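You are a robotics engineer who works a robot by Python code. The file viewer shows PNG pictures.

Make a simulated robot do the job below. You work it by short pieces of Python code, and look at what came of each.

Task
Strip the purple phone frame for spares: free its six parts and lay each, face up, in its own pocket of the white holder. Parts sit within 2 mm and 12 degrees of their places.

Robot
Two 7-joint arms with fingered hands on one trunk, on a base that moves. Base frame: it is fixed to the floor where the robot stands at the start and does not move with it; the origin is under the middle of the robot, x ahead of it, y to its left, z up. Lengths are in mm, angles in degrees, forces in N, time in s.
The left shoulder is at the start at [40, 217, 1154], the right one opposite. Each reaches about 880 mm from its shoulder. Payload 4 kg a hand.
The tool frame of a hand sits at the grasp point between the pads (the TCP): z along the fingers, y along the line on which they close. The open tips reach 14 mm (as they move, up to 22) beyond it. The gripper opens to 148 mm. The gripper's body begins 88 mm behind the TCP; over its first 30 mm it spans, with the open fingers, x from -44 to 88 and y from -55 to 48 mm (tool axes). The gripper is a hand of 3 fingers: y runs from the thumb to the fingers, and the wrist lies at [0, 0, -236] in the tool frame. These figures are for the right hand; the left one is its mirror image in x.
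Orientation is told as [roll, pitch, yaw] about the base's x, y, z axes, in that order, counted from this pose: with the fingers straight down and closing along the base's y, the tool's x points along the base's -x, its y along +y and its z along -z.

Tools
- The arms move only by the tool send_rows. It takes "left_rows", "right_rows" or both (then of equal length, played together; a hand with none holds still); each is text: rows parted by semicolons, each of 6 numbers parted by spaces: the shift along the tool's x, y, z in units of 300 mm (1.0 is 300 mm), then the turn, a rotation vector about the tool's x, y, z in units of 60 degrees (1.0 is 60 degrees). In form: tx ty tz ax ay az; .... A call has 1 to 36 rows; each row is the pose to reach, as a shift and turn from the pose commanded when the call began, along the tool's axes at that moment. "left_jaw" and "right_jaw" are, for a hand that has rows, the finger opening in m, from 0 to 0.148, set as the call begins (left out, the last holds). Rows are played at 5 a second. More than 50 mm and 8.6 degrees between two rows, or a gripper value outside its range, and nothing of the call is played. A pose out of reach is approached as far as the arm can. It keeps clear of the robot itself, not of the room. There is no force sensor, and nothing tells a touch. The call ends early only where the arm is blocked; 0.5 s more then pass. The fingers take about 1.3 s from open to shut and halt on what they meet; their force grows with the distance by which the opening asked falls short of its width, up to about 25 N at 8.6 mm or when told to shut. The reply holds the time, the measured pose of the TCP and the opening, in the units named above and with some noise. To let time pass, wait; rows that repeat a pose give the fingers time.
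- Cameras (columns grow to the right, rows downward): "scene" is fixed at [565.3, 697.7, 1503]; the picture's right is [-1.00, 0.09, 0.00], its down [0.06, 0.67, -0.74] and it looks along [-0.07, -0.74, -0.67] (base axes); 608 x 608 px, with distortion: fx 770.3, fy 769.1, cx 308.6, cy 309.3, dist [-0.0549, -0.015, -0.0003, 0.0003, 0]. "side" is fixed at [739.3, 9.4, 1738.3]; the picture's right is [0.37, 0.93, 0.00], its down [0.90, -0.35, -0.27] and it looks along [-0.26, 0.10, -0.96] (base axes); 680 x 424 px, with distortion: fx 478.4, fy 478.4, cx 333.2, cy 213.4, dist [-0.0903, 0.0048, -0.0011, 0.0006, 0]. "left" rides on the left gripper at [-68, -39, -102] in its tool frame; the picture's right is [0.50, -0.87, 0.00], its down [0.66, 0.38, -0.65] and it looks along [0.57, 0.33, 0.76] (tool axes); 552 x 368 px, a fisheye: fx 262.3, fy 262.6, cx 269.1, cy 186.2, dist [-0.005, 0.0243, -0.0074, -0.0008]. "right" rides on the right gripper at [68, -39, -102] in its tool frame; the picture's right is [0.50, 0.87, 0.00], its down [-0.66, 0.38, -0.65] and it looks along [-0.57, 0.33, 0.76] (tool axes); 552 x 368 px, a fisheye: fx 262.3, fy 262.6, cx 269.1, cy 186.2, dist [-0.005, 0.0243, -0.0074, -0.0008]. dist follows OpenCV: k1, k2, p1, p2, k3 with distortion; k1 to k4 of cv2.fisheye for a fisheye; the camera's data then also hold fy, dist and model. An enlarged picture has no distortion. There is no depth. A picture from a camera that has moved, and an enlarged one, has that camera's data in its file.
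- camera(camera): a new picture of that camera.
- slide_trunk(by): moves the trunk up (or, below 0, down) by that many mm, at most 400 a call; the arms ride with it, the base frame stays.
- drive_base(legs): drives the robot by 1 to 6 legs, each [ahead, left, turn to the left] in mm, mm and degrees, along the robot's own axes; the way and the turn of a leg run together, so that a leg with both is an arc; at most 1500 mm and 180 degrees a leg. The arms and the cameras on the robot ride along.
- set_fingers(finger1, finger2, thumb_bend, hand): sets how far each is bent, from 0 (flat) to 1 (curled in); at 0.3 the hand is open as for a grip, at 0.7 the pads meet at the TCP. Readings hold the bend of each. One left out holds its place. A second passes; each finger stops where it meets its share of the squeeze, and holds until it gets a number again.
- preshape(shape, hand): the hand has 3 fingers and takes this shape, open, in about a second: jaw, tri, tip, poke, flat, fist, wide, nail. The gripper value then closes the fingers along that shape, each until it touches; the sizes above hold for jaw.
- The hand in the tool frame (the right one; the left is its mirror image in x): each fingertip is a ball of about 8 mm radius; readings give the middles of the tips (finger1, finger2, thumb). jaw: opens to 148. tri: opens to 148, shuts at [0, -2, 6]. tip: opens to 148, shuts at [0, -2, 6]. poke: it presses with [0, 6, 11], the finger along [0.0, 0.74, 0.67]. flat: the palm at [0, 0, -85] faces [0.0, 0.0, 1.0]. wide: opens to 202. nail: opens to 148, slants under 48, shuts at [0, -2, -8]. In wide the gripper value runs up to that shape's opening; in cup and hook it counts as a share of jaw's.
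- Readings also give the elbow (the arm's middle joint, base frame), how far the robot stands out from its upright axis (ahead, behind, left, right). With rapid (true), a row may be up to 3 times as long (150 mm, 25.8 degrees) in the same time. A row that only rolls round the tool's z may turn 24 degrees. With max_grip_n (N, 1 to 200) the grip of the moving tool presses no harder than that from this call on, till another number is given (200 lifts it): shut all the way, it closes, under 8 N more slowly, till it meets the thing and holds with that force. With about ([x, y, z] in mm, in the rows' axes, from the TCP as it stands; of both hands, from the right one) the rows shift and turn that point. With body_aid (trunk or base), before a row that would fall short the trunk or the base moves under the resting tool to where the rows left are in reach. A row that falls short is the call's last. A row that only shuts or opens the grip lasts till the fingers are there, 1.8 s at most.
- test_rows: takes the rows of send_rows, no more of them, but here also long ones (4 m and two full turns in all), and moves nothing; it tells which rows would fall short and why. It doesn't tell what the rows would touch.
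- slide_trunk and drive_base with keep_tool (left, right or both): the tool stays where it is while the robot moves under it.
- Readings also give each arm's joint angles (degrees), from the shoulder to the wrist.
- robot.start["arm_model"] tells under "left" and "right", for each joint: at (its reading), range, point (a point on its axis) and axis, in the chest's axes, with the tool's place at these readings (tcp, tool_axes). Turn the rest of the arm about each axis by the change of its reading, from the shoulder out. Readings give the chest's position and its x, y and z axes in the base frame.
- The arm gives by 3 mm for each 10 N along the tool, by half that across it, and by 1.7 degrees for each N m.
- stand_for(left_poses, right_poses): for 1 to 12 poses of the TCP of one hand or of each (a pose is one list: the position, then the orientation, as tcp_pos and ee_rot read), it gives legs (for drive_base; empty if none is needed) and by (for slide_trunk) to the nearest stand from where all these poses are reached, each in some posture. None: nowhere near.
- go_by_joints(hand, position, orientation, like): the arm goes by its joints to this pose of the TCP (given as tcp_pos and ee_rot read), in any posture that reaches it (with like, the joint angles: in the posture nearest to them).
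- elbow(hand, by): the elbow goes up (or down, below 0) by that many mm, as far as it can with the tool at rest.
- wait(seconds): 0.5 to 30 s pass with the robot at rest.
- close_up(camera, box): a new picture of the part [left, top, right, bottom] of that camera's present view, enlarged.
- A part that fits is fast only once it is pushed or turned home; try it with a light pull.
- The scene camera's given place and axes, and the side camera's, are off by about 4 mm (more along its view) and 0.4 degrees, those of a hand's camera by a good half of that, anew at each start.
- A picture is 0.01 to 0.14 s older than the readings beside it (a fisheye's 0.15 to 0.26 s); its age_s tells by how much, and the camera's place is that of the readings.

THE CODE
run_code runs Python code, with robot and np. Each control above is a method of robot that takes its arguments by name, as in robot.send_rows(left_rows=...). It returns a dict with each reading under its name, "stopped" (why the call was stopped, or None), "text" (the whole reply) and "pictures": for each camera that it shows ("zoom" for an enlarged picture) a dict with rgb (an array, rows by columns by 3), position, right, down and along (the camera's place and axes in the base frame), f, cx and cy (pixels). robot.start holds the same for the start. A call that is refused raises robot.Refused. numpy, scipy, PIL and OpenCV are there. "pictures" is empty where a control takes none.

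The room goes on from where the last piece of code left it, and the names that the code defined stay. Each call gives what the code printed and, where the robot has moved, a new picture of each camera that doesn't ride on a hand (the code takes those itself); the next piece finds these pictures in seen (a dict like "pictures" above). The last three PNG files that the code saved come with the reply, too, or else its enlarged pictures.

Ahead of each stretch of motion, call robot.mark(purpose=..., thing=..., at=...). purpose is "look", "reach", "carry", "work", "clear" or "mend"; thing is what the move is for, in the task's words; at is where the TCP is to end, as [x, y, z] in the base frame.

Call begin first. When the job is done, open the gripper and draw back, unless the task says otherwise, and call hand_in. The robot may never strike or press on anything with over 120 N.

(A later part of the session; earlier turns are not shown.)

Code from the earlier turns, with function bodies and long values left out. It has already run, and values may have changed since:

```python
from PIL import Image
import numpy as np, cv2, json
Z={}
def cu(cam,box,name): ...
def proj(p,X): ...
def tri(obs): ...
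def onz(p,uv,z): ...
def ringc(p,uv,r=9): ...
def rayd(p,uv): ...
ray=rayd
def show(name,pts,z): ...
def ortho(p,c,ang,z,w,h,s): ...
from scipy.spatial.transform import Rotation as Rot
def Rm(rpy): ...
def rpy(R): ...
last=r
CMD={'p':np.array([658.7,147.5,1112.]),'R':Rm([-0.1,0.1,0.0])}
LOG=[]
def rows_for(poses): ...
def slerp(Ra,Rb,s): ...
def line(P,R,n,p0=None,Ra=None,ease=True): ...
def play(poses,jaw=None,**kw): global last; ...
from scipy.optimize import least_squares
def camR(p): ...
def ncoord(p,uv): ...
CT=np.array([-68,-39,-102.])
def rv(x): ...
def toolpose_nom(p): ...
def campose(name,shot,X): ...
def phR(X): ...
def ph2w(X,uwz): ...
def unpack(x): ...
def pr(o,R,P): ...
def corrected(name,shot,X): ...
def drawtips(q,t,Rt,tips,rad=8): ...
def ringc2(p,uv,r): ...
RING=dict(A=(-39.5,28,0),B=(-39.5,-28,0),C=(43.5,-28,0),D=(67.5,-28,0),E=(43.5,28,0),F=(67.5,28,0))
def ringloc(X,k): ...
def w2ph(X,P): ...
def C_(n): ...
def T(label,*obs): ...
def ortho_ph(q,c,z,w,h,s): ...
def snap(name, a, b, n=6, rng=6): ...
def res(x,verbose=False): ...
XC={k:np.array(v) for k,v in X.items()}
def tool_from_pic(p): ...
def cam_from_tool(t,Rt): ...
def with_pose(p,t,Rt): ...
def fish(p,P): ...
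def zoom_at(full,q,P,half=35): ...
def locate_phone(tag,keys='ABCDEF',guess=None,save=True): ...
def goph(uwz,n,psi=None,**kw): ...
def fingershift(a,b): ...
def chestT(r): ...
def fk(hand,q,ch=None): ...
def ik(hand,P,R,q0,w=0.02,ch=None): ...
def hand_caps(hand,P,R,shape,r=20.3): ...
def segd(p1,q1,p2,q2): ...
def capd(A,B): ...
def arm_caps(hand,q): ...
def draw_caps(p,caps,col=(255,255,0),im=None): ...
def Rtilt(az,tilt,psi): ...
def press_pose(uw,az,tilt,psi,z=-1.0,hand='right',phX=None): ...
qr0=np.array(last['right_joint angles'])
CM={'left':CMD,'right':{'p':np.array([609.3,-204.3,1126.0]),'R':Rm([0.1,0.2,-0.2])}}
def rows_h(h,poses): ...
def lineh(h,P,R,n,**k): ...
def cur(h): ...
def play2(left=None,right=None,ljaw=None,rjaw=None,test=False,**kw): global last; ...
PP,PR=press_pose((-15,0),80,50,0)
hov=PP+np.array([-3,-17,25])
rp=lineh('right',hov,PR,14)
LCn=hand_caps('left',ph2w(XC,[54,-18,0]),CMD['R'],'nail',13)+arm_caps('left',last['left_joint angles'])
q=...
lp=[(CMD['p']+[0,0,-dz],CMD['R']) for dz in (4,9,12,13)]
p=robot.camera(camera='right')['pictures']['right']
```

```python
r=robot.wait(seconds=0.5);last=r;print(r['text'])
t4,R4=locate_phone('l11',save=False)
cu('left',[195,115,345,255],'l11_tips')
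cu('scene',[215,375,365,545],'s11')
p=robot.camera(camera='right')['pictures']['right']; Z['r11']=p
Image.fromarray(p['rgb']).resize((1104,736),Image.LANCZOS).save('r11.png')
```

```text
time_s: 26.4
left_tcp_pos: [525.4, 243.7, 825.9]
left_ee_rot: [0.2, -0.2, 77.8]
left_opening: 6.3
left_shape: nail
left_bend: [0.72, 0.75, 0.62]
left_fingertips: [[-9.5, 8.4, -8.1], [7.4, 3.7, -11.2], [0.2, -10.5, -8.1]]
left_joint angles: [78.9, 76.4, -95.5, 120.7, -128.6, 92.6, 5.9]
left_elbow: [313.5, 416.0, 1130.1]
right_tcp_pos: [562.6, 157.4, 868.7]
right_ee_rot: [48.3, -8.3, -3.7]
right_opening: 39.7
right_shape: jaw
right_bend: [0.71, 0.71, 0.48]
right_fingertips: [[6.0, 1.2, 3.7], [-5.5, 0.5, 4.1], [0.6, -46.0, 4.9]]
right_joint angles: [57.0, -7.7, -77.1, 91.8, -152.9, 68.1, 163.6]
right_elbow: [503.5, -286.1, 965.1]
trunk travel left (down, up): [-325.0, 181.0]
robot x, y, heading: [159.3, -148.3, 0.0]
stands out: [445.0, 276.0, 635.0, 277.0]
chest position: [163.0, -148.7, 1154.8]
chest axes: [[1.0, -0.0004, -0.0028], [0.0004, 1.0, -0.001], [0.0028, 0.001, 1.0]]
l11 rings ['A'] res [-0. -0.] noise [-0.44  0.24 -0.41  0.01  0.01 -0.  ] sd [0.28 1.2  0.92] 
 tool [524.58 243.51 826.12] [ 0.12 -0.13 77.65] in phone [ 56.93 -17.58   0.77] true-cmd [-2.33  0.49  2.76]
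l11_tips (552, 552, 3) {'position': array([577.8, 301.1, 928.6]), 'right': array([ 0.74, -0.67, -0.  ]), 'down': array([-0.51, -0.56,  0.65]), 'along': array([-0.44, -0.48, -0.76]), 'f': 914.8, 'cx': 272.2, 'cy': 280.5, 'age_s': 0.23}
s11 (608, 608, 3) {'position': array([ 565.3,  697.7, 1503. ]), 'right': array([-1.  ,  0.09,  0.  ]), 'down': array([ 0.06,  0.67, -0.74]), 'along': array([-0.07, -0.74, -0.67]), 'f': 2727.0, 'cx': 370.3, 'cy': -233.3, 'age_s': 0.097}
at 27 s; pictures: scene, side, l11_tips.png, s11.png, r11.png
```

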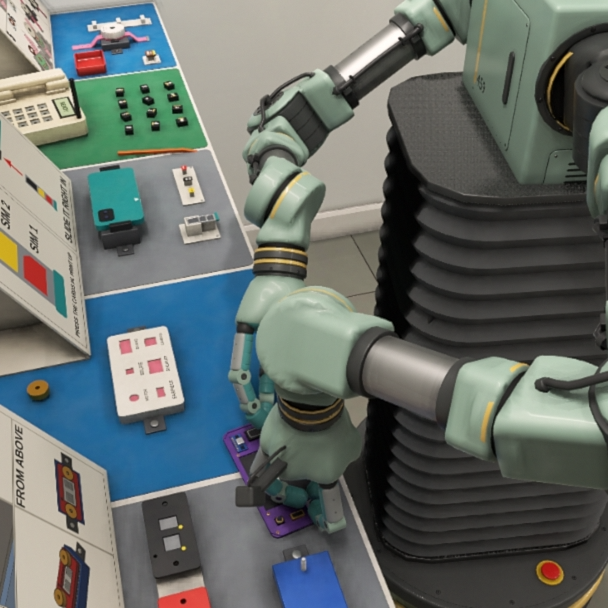

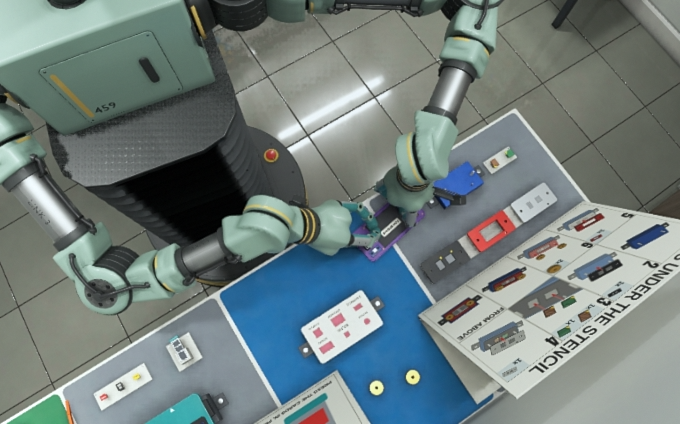

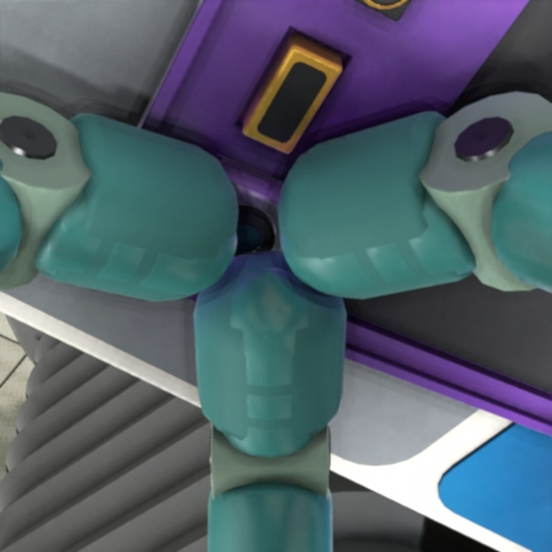

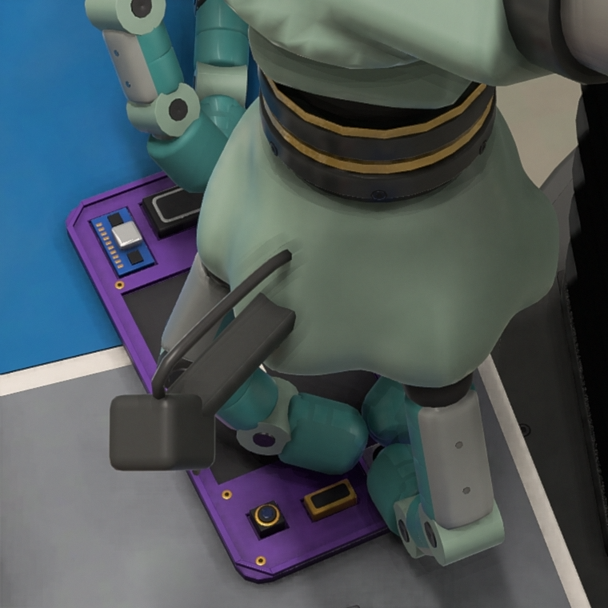

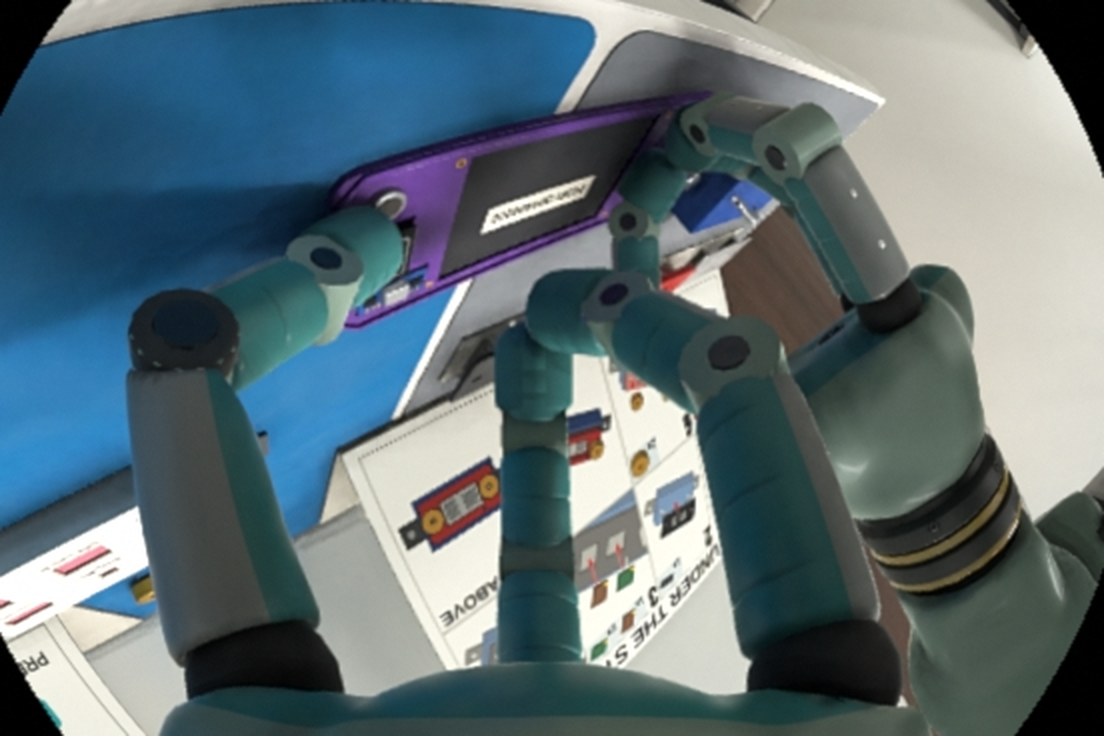

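```python
Pr,Rr=cur('right');Pl,Rl=cur('left')
robot.mark(purpose='mend',thing='purple phone frame',at=[float(x) for x in Pr+[0,-8,16]])
rp=[(Pr+np.array(d),Rr) for d in ([0,-7,6],[0,-9,13],[0,-8,16],[0,-8,16],[0,-8,16],[0,-8,16],[0,-8,16],[0,-8,16])]
lp=[(Pl+np.array([0,0,d]),Rl) for d in (0,0,0,0,3,6,6,6)]
r=play2(left=lp,right=rp,ljaw=19)
print(r['left_bend'],r['right_bend'])
cu('left',[195,115,345,255],'l12_tips')
cu('scene',[215,375,365,545],'s12')
p=robot.camera(camera='right')['pictures']['right']; Z['r12']=p
Image.fromarray(p['rgb']).resize((1104,736),Image.LANCZOS).save('r12.png')
```

```text
t 30.3 stopped None chest [163.9, -147.6, 1154.3]
  left cmd [526.9  243.02 829.36] meas-cmd [-1.6  -2.22  1.74] rot err [-0.02 -0.1  -0.  ] open 18.3
     tips [[-15.2, 9.2, -8.5], [15.2, 7.7, -8.1], [-0.2, -16.3, -8.0]] j [79.6, 76.3, -95.1, 121.4, -128.5, 93.7, 5.8] elb [309.5, 415.2, 1133.3]
  right cmd [558.74 156.   883.32] meas-cmd [-0.44 -1.5  -0.42] rot err [-0.07 -0.05 -0.08] open 3.7
     tips [[6.6, 1.5, 7.2], [-6.5, 1.8, 6.8], [0.4, -15.1, 6.6]] j [58.2, -6.5, -76.8, 94.5, -151.7, 68.2, 165.2] elb [508.8, -298.8, 971.4]
[0.7, 0.71, 0.58] [0.7, 0.7, 0.66]
l12_tips (552, 552, 3) {'position': array([579.8, 298.2, 932.9]), 'right': array([ 0.74, -0.67, -0.  ]), 'down': array([-0.51, -0.56,  0.65]), 'along': array([-0.44, -0.48, -0.76]), 'f': 914.8, 'cx': 272.2, 'cy': 280.5, 'age_s': 0.216}
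s12 (608, 608, 3) {'position': array([ 565.3,  697.7, 1503. ]), 'right': array([-1.  ,  0.09,  0.  ]), 'down': array([ 0.06,  0.67, -0.74]), 'along': array([-0.07, -0.74, -0.67]), 'f': 2727.0, 'cx': 370.3, 'cy': -233.3, 'age_s': 0.099}
at 30 s; pictures: scene, side, l12_tips.png, s12.png, r12.png
```

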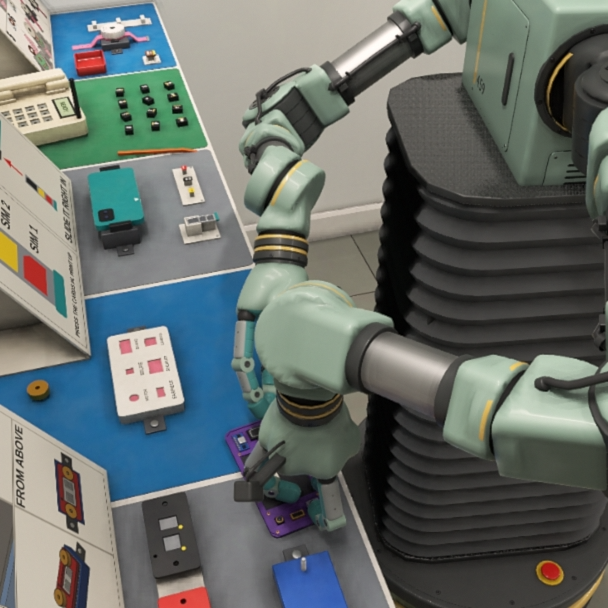

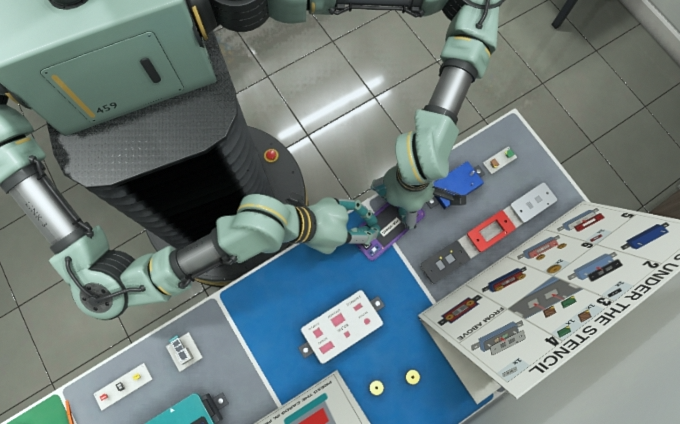

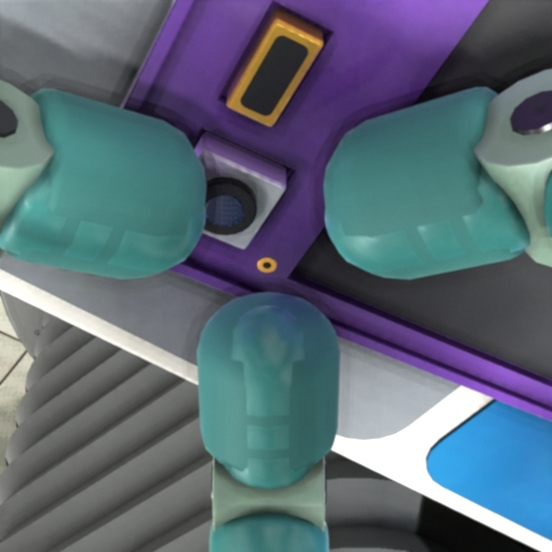

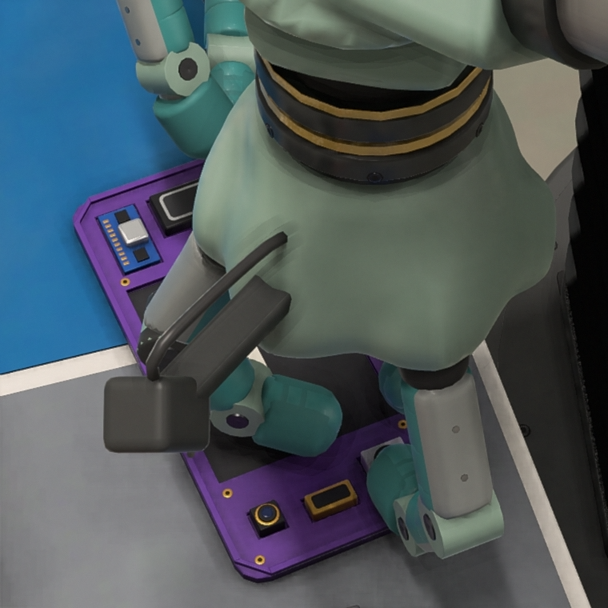

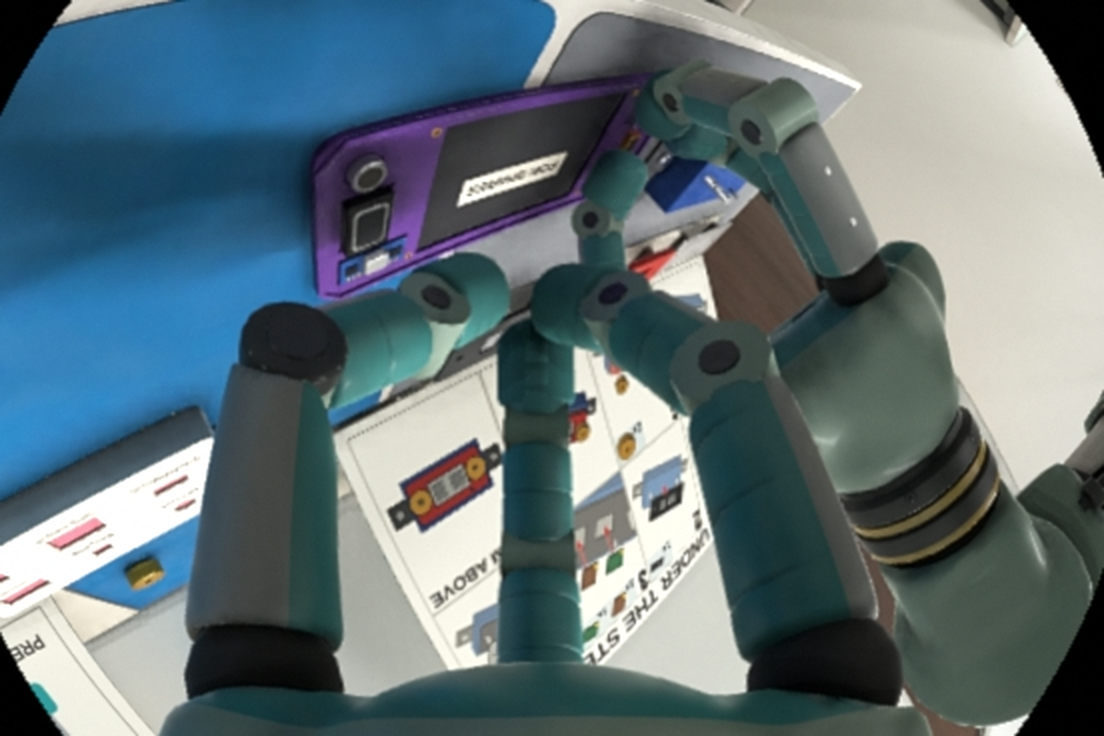

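```python
def corr_fixed(p,c):
    q=dict(p);x=XC['c'+c];q['position']=p['position']+x[:3];q['right'],q['down'],q['along']=(rv(x[3:])@camR(p)).T;return q
def find_ring(z,zq,P,tol=4.5):
    uv=proj(zq,P);dep=(P-zq['position'])@zq['along'];sc=z['f']/dep
    im=z['rgb'].astype(np.float32);s=(im[...,0]+im[...,1])/2-im[...,2];m=((s>30)&(im[...,0]>im[...,1])).astype(np.uint8)
    n,lab,st,ce=cv2.connectedComponentsWithStats(m);best=None
    for i in range(1,n):
        d=np.linalg.norm(ce[i]-uv)/sc
        if d<tol and 1.8*sc<max(st[i,2],st[i,3])<5*sc and min(st[i,2],st[i,3])>1.0*sc and (best is None or d<best[0]): best=(d,ce[i],max(st[i,2],st[i,3]))
    if best is None: return None
    r_=int(best[2]*0.72)+1;c=ringc2(z,best[1],r_);return ringc2(z,c,r_)
def projd(p,P):
    K=np.array([[p['f'],0,p['cx']],[0,p.get('fy',p['f']),p['cy']],[0,0,1]]);c=(np.atleast_2d(P)-p['position'])@camR(p)
    return cv2.projectPoints(c,np.zeros(3),np.zeros(3),K,np.array(p['dist']))[0][:,0]
def phone_from_scene(tol=7,update=True):
    obs=[]
    for cam,c,hw in (('scene','S',30),('side','D',30)):
        full=corr_fixed(robot.start['pictures'][cam],c)
        for k in RING:
            P=ph2w(XC,RING[k]);u,v=projd(full,P)[0]
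            z=robot.close_up(camera=cam,box=[int(u-hw),int(v-hw),int(u+hw),int(v+hw)])['pictures']['zoom'];zq=corr_fixed(z,c)
            uv=find_ring(z,zq,P,tol)
            if uv is not None: obs.append((c+k,RING[k],onz(zq,uv,XC['ph'][2])))
    def f(x): return np.concatenate([(ph2w({'ph':np.r_[x[:2],XC['ph'][2],x[2]]},l)-P)[:2] for _,l,P in obs])
    s=least_squares(f,XC['ph'][[0,1,3]],loss='soft_l1',f_scale=0.1)
    new=np.r_[s.x[:2],XC['ph'][2],s.x[2]];print('phone',new,'moved',new-XC['ph'],{o[0]:e.round(2).tolist() for o,e in zip(obs,s.fun.reshape(-1,2))})
    if update: XC['ph']=new
PH0=XC['ph'].copy()
phone_from_scene()
# right hand joint discs in the tool frame
CTR=CT*[-1,1,1];_al=np.array([-0.567,0.3255,0.757]);_al/=np.linalg.norm(_al);_ri=np.array([_al[1],-_al[0],0]);_ri/=np.linalg.norm(_ri);RCTR=np.stack([_ri,np.cross(_al,_ri),_al],1)
pt=dict(Z['r12']);pt['position']=CTR;pt['right'],pt['down'],pt['along']=RCTR.T
for nm,uv,a,s,h in (('thumb DIP',(437/2,295/2),270,1,8.3),('f1 DIP',(612/2,293/2),30,-1,8.3),('f1 PIP',(718/2,357/2),30,-1,9.2)):
    o,d=ray(pt,uv);a=np.radians(a);er=np.array([np.cos(a),np.sin(a),0]);et=np.array([-np.sin(a),np.cos(a),0])
    P=o+d*(s*h-o@et)/(d@et);print(nm,P@er,P[2])
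r=robot.camera(camera='right');cu('right',[110,110,410,230],'r12_z')
```

```text
phone [556.05 199.06 825.36 109.11] moved [-2.45  4.52  0.    1.55] {'SA': [0.11, -0.06], 'SC': [-0.07, 0.02], 'SE': [0.05, -0.01], 'SF': [0.06, -0.01], 'DA': [-0.06, 0.06], 'DF': [-0.07, 0.01]}
thumb DIP 28.660148961820298 -11.832342700886656
f1 DIP 23.152861071479425 -6.9922460535062925
f1 PIP 38.755759043603334 -39.20143466289514
r12_z (552, 552, 3) {'position': array([480.5,  55.5, 910.7]), 'right': array([-0.55,  0.6 ,  0.59]), 'down': array([ 0.54, -0.29,  0.79]), 'along': array([ 0.64,  0.75, -0.16]), 'f': 414.7, 'cx': 297.0, 'cy': 306.9, 'age_s': 0.191}
at 30 s; pictures: r12_z.png
```

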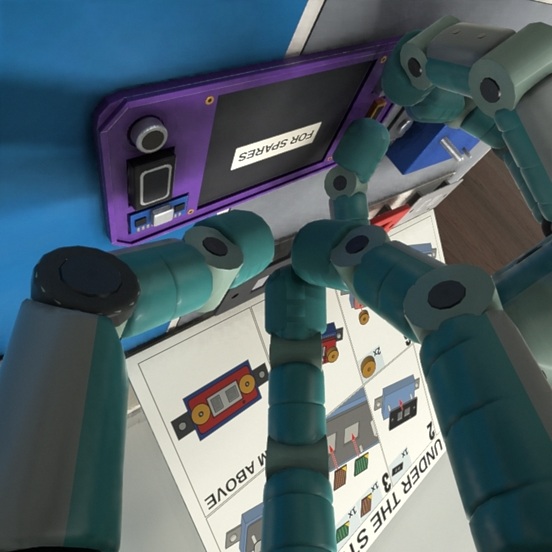

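```python
def hand_caps(hand,P,R,shape,r=20.3):
    sx=-1 if hand=='left' else 1;C=[]
    for a in np.radians([150,30,270]):
        e=np.array([np.cos(a),np.sin(a),0]);z=np.array([0,0,1.])
        if shape=='nail': J=[(40,-97),(58.7-(20.3-r)*0.55,-46),(r+20,-15.7),(r,-7.9)]
        elif shape=='shut': J=[(40,-97),(42,-41),(26,-9.5),(10,6.5)]
        else: J=[(40,-97),(62,-47),(76,-15),(82,6)]
        J=[e*j[0]+z*j[1] for j in J]
        C+=[(J[0],J[1],13),(J[1],J[2],12),(J[2],J[3],10)]
    C+=[(np.array([0,0,-122.]),np.array([0,0,-126.]),48),(np.array([0,0,-140.]),np.array([0,0,-236.]),40)]
    c=np.array([68*sx,-39,-102.]);al=np.array([-0.567*sx,0.3255,0.757])
    C+=[(c-al*12,c-al*28,22),(c-al*28,np.array([30*sx,-17,-150.]),14)]
    return [(P+R@a,P+R@b,rr) for a,b,rr in C]
PS=XC['ph'][3]
Lposes=[(ph2w(XC,[54,-18,0]),PS-30),(ph2w(XC,[55.5,21,0]),PS-30),(ph2w(XC,[56,2,0]),PS-30),([705,-5,838],70.5),([727,44,838],70.5),([688,82,838],160.5),([688,82,838],-19.5)]
LC=[];q=np.array(last['left_joint angles'])
for P,psi in Lposes:
    q,e=ik('left',np.array(P,float),Rm([0,0,psi]),np.array(last['left_joint angles']))
    LC.append(hand_caps('left',np.array(P,float),Rm([0,0,psi]),'nail',18)+arm_caps('left',q))
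def press_pose(uw,az,tilt,psi,z=-1.0,tip=(0,-12,6.5)):
    R=Rtilt(az,tilt,psi);return ph2w(XC,[uw[0],uw[1],z])+[0,0,8]-R@np.array(tip),R
for az in (65,72,80):
  for tilt in (38,42):
    for roll in (10,20):
      for u in (-16,):
        P,R=press_pose((u,0),az,tilt,az-90+roll)
        q,e=ik('right',P,R,np.array(last['right_joint angles']))
        H=hand_caps('right',P,R,'shut');A=arm_caps('right',q)
        low=min(min(a[2],b[2])-r for a,b,r in H[9:])
        print(az,tilt,roll,u,'ik',round(e,1),np.round(q),'clr',[capd(H+A,L)[0] for L in LC],'low',round(low),'DIP',(H[8][0][2]-H[8][1][2]).round(1))
```

```text
65 38 10 -16 ik 5.5 [  58.  -20.  -78.   79. -164.   82.  172.] clr [8.2, -4.8, -1.8, 36.6, 58.0, 23.9, 51.9] low 876 DIP 2.9
65 38 20 -16 ik 0.0 [  62.  -19.  -85.   80. -160.   78.  171.] clr [4.9, -3.6, -2.3, 43.8, 64.4, 26.4, 60.1] low 869 DIP 3.4
65 42 10 -16 ik 11.8 [  56.  -18.  -78.   81. -164.   78.  172.] clr [8.4, -3.1, -0.0, 45.6, 68.2, 27.9, 51.1] low 869 DIP 1.3
65 42 20 -16 ik 1.6 [  60.  -17.  -84.   83. -164.   76.  172.] clr [5.2, -1.6, -0.3, 57.1, 78.6, 30.5, 59.2] low 861 DIP 1.8
72 38 10 -16 ik 0.0 [  61.  -18.  -81.   79. -155.   76.  170.] clr [9.7, -1.9, 1.9, 34.1, 56.9, 19.3, 52.7] low 876 DIP 2.9
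72 38 20 -16 ik 0.0 [  63.  -18.  -84.   79. -153.   74.  163.] clr [7.6, 0.4, 2.8, 35.6, 58.2, 22.3, 61.0] low 869 DIP 3.4
72 42 10 -16 ik 0.0 [  58.  -16.  -81.   82. -158.   73.  171.] clr [10.6, 0.0, 4.3, 48.4, 71.9, 23.2, 51.3] low 869 DIP 1.3
72 42 20 -16 ik 0.0 [  60.  -16.  -83.   82. -156.   71.  165.] clr [8.7, 2.3, 4.6, 49.9, 73.3, 26.3, 59.5] low 861 DIP 1.8
80 38 10 -16 ik 0.0 [  62.  -17.  -81.   76. -147.   73.  159.] clr [12.6, 1.6, 6.9, 23.0, 47.5, 13.7, 49.6] low 876 DIP 2.9
80 38 20 -16 ik 0.0 [  64.  -17.  -83.   76. -145.   71.  152.] clr [12.1, 4.7, 7.5, 24.7, 49.0, 17.6, 51.6] low 869 DIP 3.4
80 42 10 -16 ik 0.0 [  60.  -15.  -80.   79. -148.   69.  160.] clr [14.3, 3.5, 8.9, 36.3, 61.7, 17.2, 50.1] low 869 DIP 1.3
80 42 20 -16 ik 0.0 [  61.  -15.  -82.   79. -147.   67.  153.] clr [14.0, 6.5, 9.4, 37.9, 63.2, 20.9, 52.2] low 861 DIP 1.8
at 30 s; pictures: none, as the robot has not moved
```

```python
PP,PR=press_pose((-21,0),80,40,10)
print(PP,rpy(PR))
rp=lineh('right',PP+[0,0,10],PR,5)+[(PP+[0,0,d],PR) for d in (5,1,-2,-4,-4)]
OFF=np.array([-1.9,-2.3,2.0])
lp=lineh('left',ph2w(XC,[54,-18,5.5])-OFF,Rm([0,0,PS-30]),4)
robot.mark(purpose='work',thing='purple phone frame (hold it down)',at=[float(x) for x in PP])
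r=play2(left=lp,right=rp)
phone_from_scene()
t4,R4=locate_phone('l13',save=False)
cu('left',[195,115,345,255],'l13_tips')
cu('right',[110,60,410,230],'r13_z')
cu('side',[330,170,450,270],'d13_z')
```

```text
[559.66 184.32 844.58] [ 38.26 -12.7    5.58]
t 32.7 stopped None chest [163.9, -147.3, 1154.3]
  left cmd [523.27 246.49 828.86] meas-cmd [-0.67 -1.09 -0.26] rot err [ 0.02  0.1  -0.41] open 18.3
     tips [[-15.2, 9.2, -8.5], [15.2, 7.7, -8.1], [-0.2, -16.3, -8.0]] j [79.2, 77.1, -95.0, 121.6, -128.5, 93.4, 6.6] elb [308.2, 415.5, 1134.8]
  right cmd [559.66 184.32 840.58] meas-cmd [-0.46 -3.52  0.32] rot err [-0.34 -0.13 -0.16] open 0.1
     tips [[5.5, 1.3, 6.1], [-4.4, 2.3, 6.5], [0.2, -6.6, 6.1]] j [62.6, -14.4, -83.2, 80.8, -146.8, 69.5, 154.1] elb [508.1, -247.5, 998.7]
phone [556.   199.09 825.36 109.1 ] moved [-0.05  0.03  0.   -0.01] {'SA': [0.05, -0.03], 'SC': [0.02, -0.02], 'SE': [0.04, -0.05], 'SF': [0.06, -0.04], 'DA': [-0.12, 0.08], 'DF': [-0.09, 0.08]}
l13 rings ['C', 'E', 'F'] res [-0.    0.    0.   -0.01 -0.    0.01] noise [-1.11 -0.41  0.97  0.01  0.01  0.01] sd [0.03 0.06 0.12] 
 tool [521.19 244.19 830.63] [ 0.15  0.14 78.67] in phone [ 54.01 -18.14   5.27] true-cmd [-2.08 -2.3   1.77]
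l13_tips (552, 552, 3) {'position': array([574.2, 303.8, 931.4]), 'right': array([ 0.75, -0.66, -0.  ]), 'down': array([-0.5 , -0.57,  0.66]), 'along': array([-0.43, -0.49, -0.75]), 'f': 914.8, 'cx': 272.2, 'cy': 280.5, 'age_s': 0.236}
r13_z (552, 552, 3) {'position': array([489. ,  81.2, 880.5]), 'right': array([-0.67,  0.62,  0.41]), 'down': array([ 0.48, -0.06,  0.87]), 'along': array([ 0.57,  0.78, -0.26]), 'f': 390.5, 'cx': 297.1, 'cy': 356.0, 'age_s': 0.211}
d13_z (423, 680, 3) {'position': array([ 739.3,    9.4, 1738.3]), 'right': array([0.37, 0.93, 0.  ]), 'down': array([ 0.9 , -0.35, -0.27]), 'along': array([-0.26,  0.1 , -0.96]), 'f': 2011.6, 'cx': 99.5, 'cy': 183.5, 'age_s': 0.122}
at 33 s; pictures: scene, side, l13_tips.png, r13_z.png, d13_z.png
```

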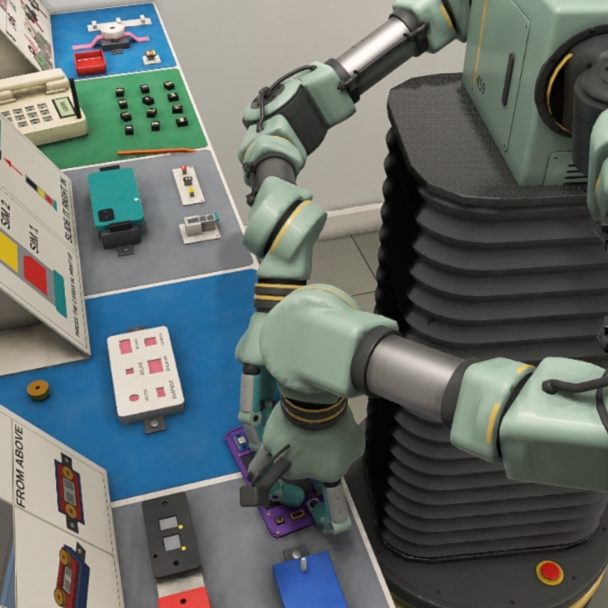

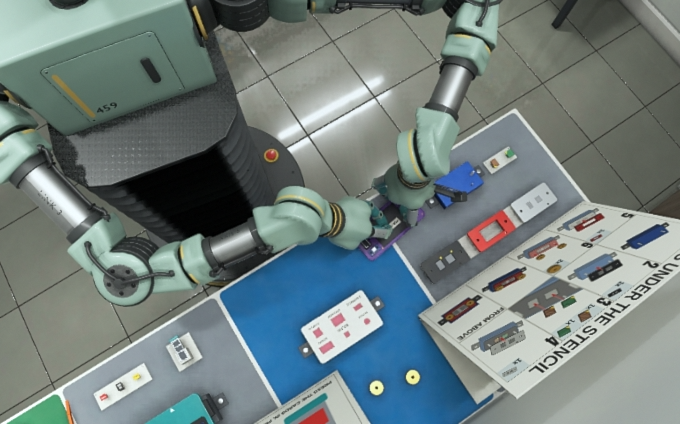

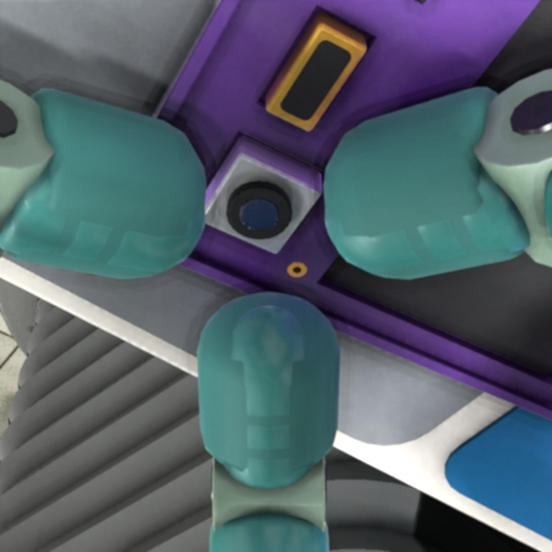

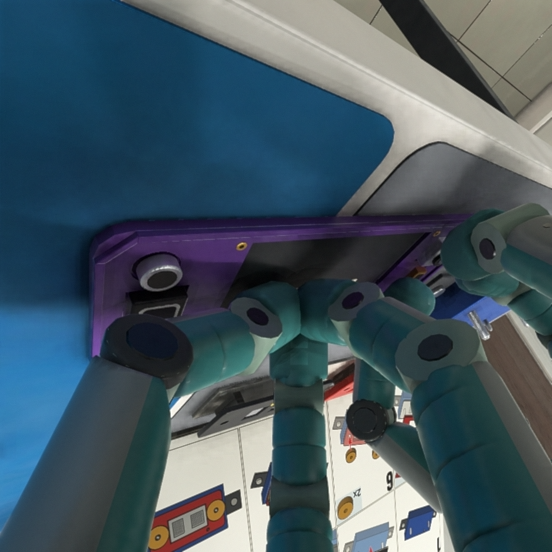

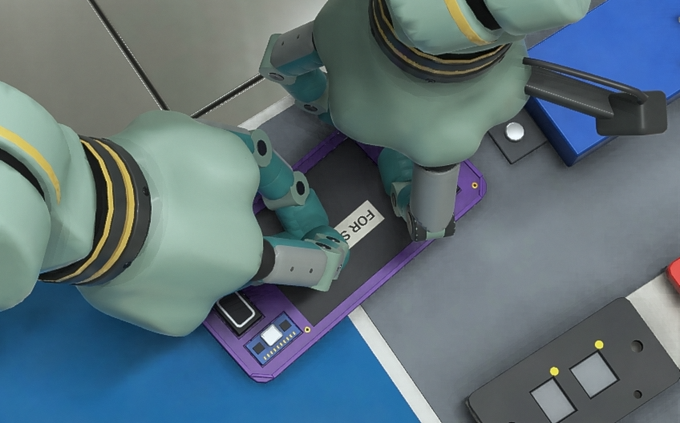

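```python
Pr,Rr=cur('right');Pl,Rl=cur('left')
robot.mark(purpose='reach',thing='camera module',at=[float(x) for x in ph2w(XC,[54,-18,0])])
r=play2(left=[(Pl+[0,0,-d],Rl) for d in (3,5.5,6.5,6.5)],right=[(Pr+[0,0,-d],Rr) for d in (2.5,4.5,5.5,5.5)])
t4,R4=locate_phone('l14',save=False)
r=play2(left=[cur('left')],ljaw=0,max_grip_n=8)
t4,R4=locate_phone('l15',save=False)
cu('left',[195,115,345,255],'l15_tips')
cu('right',[200,110,410,230],'r15_z')
cu('scene',[265,455,365,545],'s15')
```

```text
t 33.5 stopped None chest [163.6, -147.5, 1154.3]
  left cmd [523.27 246.49 822.36] meas-cmd [-1.57 -1.89  1.84] rot err [ 0.02  0.1  -0.31] open 18.3
     tips [[-15.2, 9.2, -8.5], [15.2, 7.7, -8.1], [-0.2, -16.3, -8.0]] j [78.4, 76.9, -95.2, 121.3, -128.7, 92.5, 7.0] elb [306.6, 413.7, 1131.2]
  right cmd [559.66 184.32 835.08] meas-cmd [-0.66 -2.72  1.02] rot err [-0.14 -0.11 -0.11] open 0.1
     tips [[4.9, 2.7, 6.0], [-4.8, 2.8, 5.2], [-0.1, -5.8, 5.0]] j [62.2, -14.5, -83.3, 80.4, -146.9, 69.1, 154.0] elb [505.6, -244.9, 996.4]
l14 rings ['C', 'E', 'F'] res [-0.    0.    0.   -0.01 -0.    0.01] noise [-0.54 -0.53  1.63  0.01  0.02  0.08] sd [0.03 0.06 0.11] 
 tool [520.83 244.28 826.09] [ 0.14  0.06 78.64] in phone [ 54.21 -18.45   0.73] true-cmd [-2.44 -2.21  3.73]
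t 34.9 stopped None chest [162.9, -147.8, 1154.2]
  left cmd [523.27 246.49 822.36] meas-cmd [-1.47 -2.09  1.84] rot err [ 0.12  0.08 -0.41] open 10.3
     tips [[-10.8, 6.6, -7.9], [10.6, 6.0, -7.7], [0.2, -13.6, -8.8]] j [78.4, 76.9, -95.1, 121.3, -128.7, 92.4, 7.0] elb [306.6, 413.7, 1131.2]
  right cmd [559.66 184.32 835.08] meas-cmd [-0.66 -2.82  1.02] rot err [-0.14 -0.11 -0.11] open 0.1
l15 rings ['A', 'E', 'F'] res [ 0.   -0.   -0.01 -0.01  0.    0.01] noise [-0.73 -0.57  0.73 -0.02 -0.01  0.13] sd [0.03 0.11 0.26] 
 tool [520.87 244.08 825.15] [ 0.07  0.07 78.67] in phone [ 54.01 -18.47  -0.2 ] true-cmd [-2.4  -2.41  2.8 ]
l15_tips (552, 552, 3) {'position': array([573.5, 303.6, 926.3]), 'right': array([ 0.75, -0.66, -0.  ]), 'down': array([-0.5 , -0.57,  0.65]), 'along': array([-0.43, -0.49, -0.76]), 'f': 914.8, 'cx': 272.2, 'cy': 280.5, 'age_s': 0.247}
r15_z (552, 552, 3) {'position': array([489.5,  80.6, 875.4]), 'right': array([-0.67,  0.62,  0.41]), 'down': array([ 0.48, -0.06,  0.88]), 'along': array([ 0.57,  0.78, -0.26]), 'f': 618.6, 'cx': 171.6, 'cy': 320.7, 'age_s': 0.221}
s15 (608, 608, 3) {'position': array([ 565.3,  697.7, 1503. ]), 'right': array([-1.  ,  0.09,  0.  ]), 'down': array([ 0.06,  0.67, -0.74]), 'along': array([-0.07, -0.74, -0.67]), 'f': 4657.9, 'cx': 265.1, 'cy': -856.1, 'age_s': 0.097}
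at 35 s; pictures: scene, side, l15_tips.png, r15_z.png, s15.png
```

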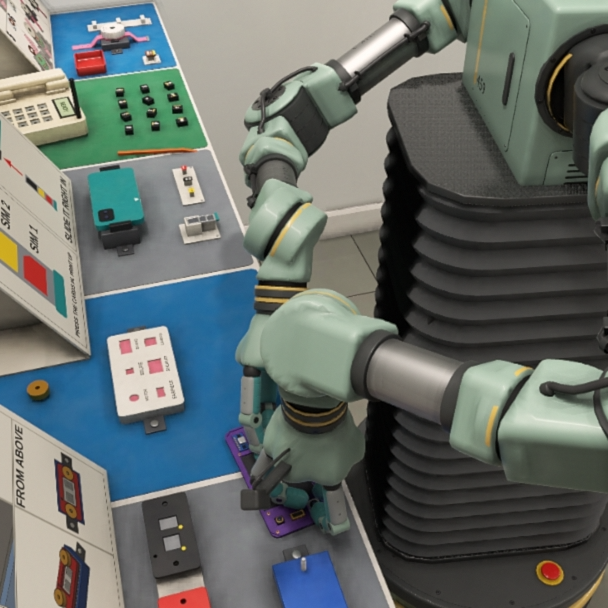

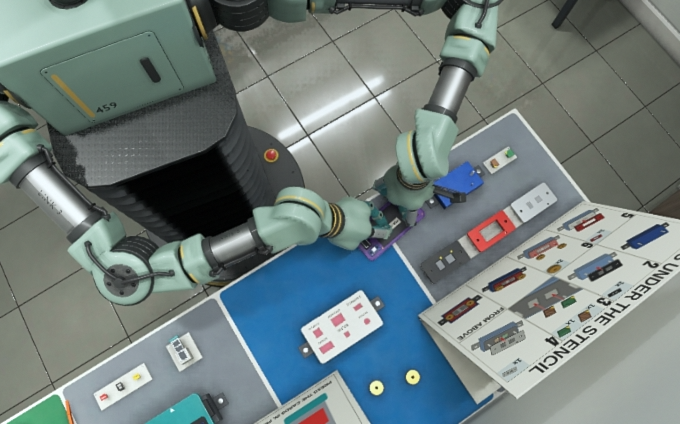

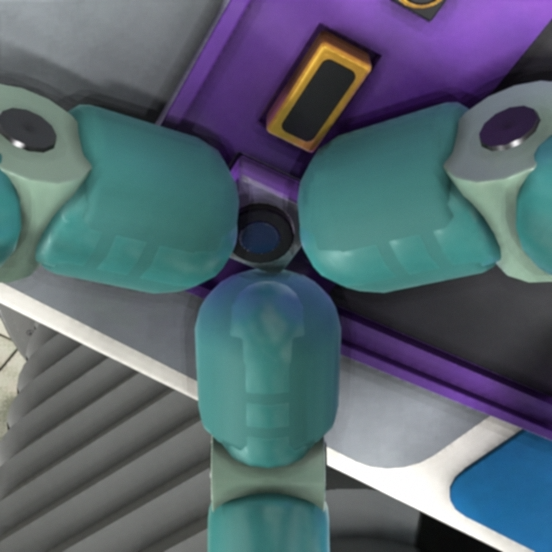

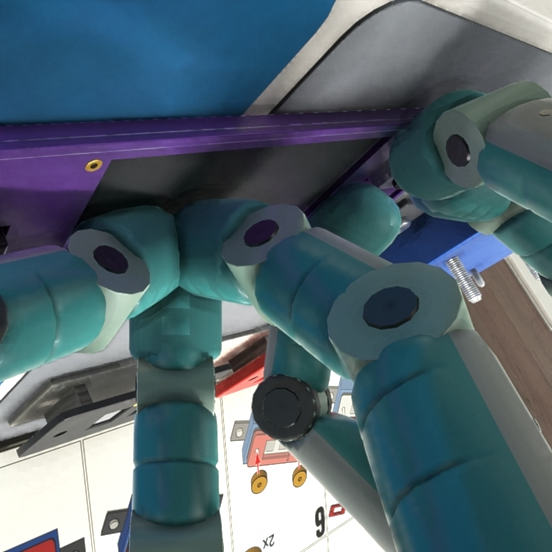

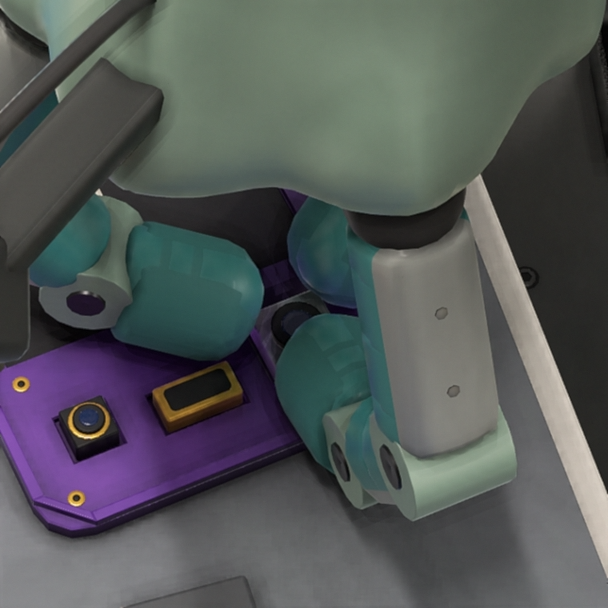

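```python
Pr,Rr=cur('right');Pl,Rl=cur('left')
robot.mark(purpose='work',thing='camera module (pull it free)',at=[float(x) for x in Pl+[0,0,12]])
r=play2(left=[(Pl+[0,0,d],Rl) for d in (0,0,1.5,3,4.5,6,8,10,12,12)],right=[(Pr+[0,0,-d],Rr) for d in (2.5,4)])
t4,R4=locate_phone('l16',save=False)
cu('left',[195,115,345,255],'l16_tips')
cu('right',[200,110,410,230],'r16_z')
cu('scene',[265,455,365,545],'s16')
```

```text
t 37.1 stopped None chest [162.9, -148.1, 1154.2]
  left cmd [523.27 246.49 834.36] meas-cmd [-1.57 -2.39  2.34] rot err [-0.06  0.22  0.09] open 9.2
     tips [[-11.2, 7.6, -7.2], [10.6, 6.0, -7.7], [0.3, -13.1, -7.9]] j [79.7, 77.3, -94.3, 121.8, -128.2, 94.5, 6.4] elb [305.9, 414.5, 1133.0]
  right cmd [559.66 184.32 831.08] meas-cmd [-0.46 -2.22  5.72] rot err [-0.03 -0.2  -0.09] open 0.1
     tips [[4.9, 2.7, 6.0], [-5.2, 3.2, 7.1], [1.0, -4.6, 5.7]] j [62.0, -14.4, -83.3, 80.3, -147.0, 68.9, 153.9] elb [504.4, -246.9, 996.2]
l16 rings ['E', 'F'] res [ 0.   -0.01 -0.01  0.01] noise [-1.53  0.09 -0.86  0.02  0.02  0.09] sd [0.05 0.13 0.31] 
 tool [520.66 244.02 835.56] [ 0.15  0.1  79.1 ] in phone [ 54.02 -18.7   10.21] true-cmd [-2.61 -2.47  1.21]
l16_tips (552, 552, 3) {'position': array([573.7, 303.4, 938.2]), 'right': array([ 0.76, -0.65, -0.  ]), 'down': array([-0.49, -0.57,  0.66]), 'along': array([-0.43, -0.5 , -0.76]), 'f': 914.8, 'cx': 272.2, 'cy': 280.5, 'age_s': 0.217}
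r16_z (552, 552, 3) {'position': array([488.9,  80.5, 874.2]), 'right': array([-0.67,  0.62,  0.41]), 'down': array([ 0.48, -0.06,  0.88]), 'along': array([ 0.57,  0.78, -0.26]), 'f': 618.6, 'cx': 171.6, 'cy': 320.7, 'age_s': 0.191}
s16 (608, 608, 3) {'position': array([ 565.3,  697.7, 1503. ]), 'right': array([-1.  ,  0.09,  0.  ]), 'down': array([ 0.06,  0.67, -0.74]), 'along': array([-0.07, -0.74, -0.67]), 'f': 4657.9, 'cx': 265.1, 'cy': -856.1, 'age_s': 0.1}
at 37 s; pictures: scene, side, l16_tips.png, r16_z.png, s16.png
```

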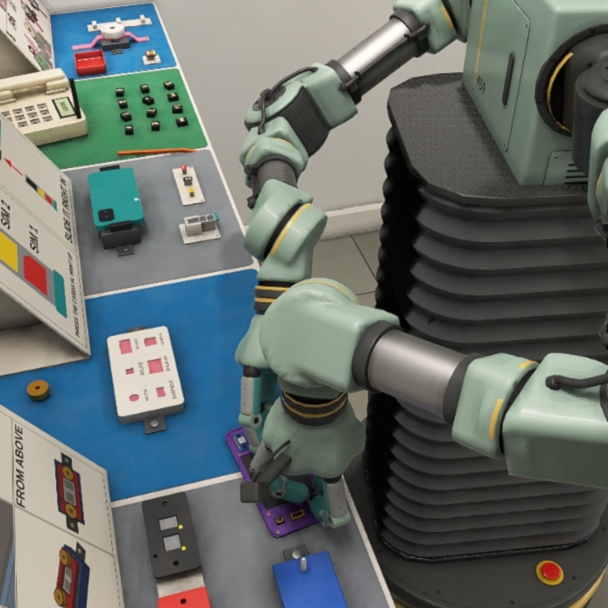

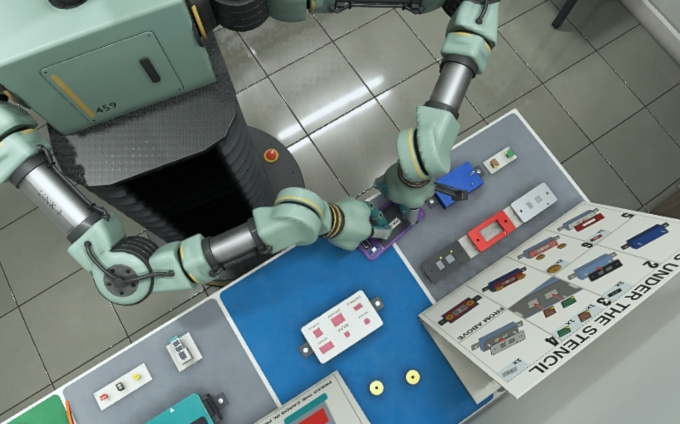

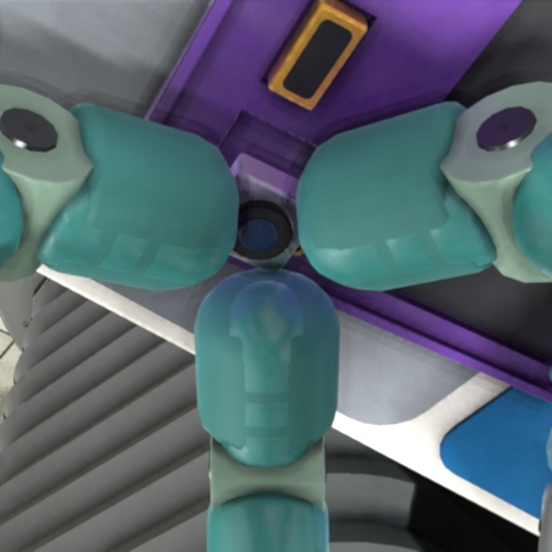

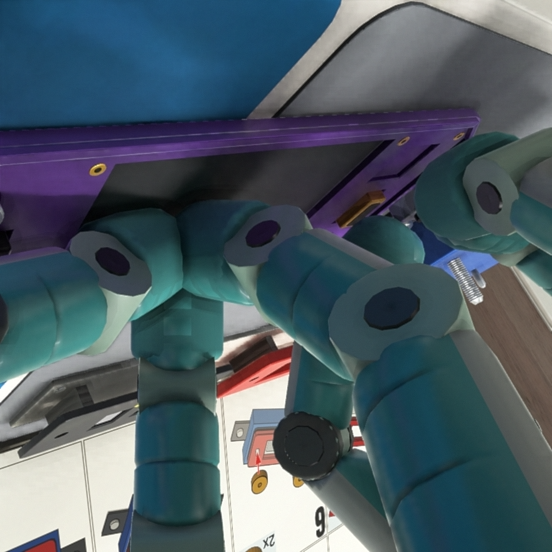

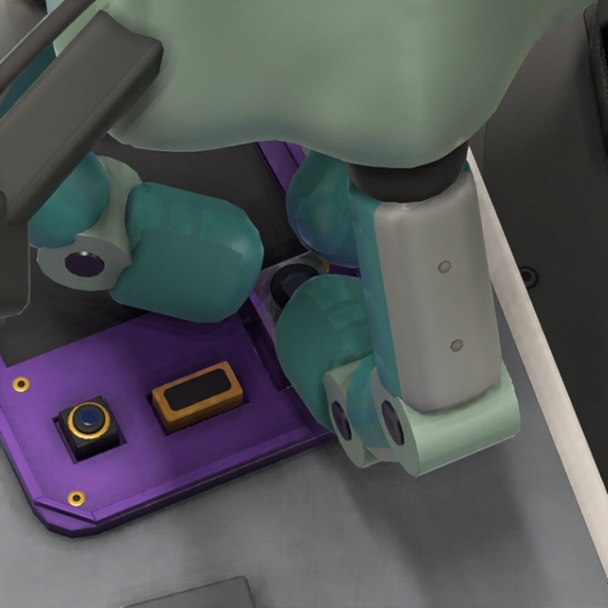

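```python
cu('side',[298,288,392,368],'d_ho2')
def frame2w(H,uwz):
    return ph2w({'ph':H},uwz)
def w2frame(H,P): return w2ph({'ph':H},P)
def orthoH(q,H,c,w,h,s,z=0):
    U,V=np.meshgrid((np.arange(int(w*s))-w*s/2)/s+c[0],(np.arange(int(h*s))-h*s/2)/s+c[1])
    uv=proj(q,frame2w(H,np.stack([U,V,U*0+z],-1))).astype(np.float32)
    return cv2.remap(q['rgb'],uv[...,0],uv[...,1],cv2.INTER_CUBIC)
qs=corr_fixed(Z['s_ho'],'S');qd=corr_fixed(Z['d_ho2'],'D');qd0=corr_fixed(Z['d_ho'],'D');qr=corr_fixed(Z['r_ho'],'R')
pk={'cam':([(288,115),(345,103),(353,143),(295,154)],[(208,227),(239,207),(257,238),(226,258)])}
for nm,a,b in [('cam c',(320,128.7),(232.5,232.5)),('spk c',(344,247),(319.3,176)),('ear c',(369.5,372.5),(406.5,119)),('sel c',(218.5,274),(360,239)),('brd c',(198.5,152.5),(270.5,297))]:
    print(nm,*tri([(qs,a),(qd0,b)]))
HO=np.array([711.,42.,837.,100.6])
ims=[orthoH(q,HO,(0,0),130,80,7) for q in (qs,qd)]
Image.fromarray(np.vstack(ims)).save('a.png')
```

```text
d_ho2 (423, 680, 3) {'position': array([ 739.3,    9.4, 1738.3]), 'right': array([0.37, 0.93, 0.  ]), 'down': array([ 0.9 , -0.35, -0.27]), 'along': array([-0.26,  0.1 , -0.96]), 'f': 2479.0, 'cx': 278.3, 'cy': -387.7, 'age_s': 0.102}
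cam c [700.26  -4.01 838.12] [0.29 0.29]
spk c [692.06  38.45 837.29] [0.27 0.27]
ear c [683.7   81.75 837.68] [0.23 0.23]
sel c [722.46  44.8  837.34] [0.14 0.14]
brd c [730.61   1.41 837.82] [0.03 0.03]
at 37 s; pictures: d_ho2.png, a.png
```

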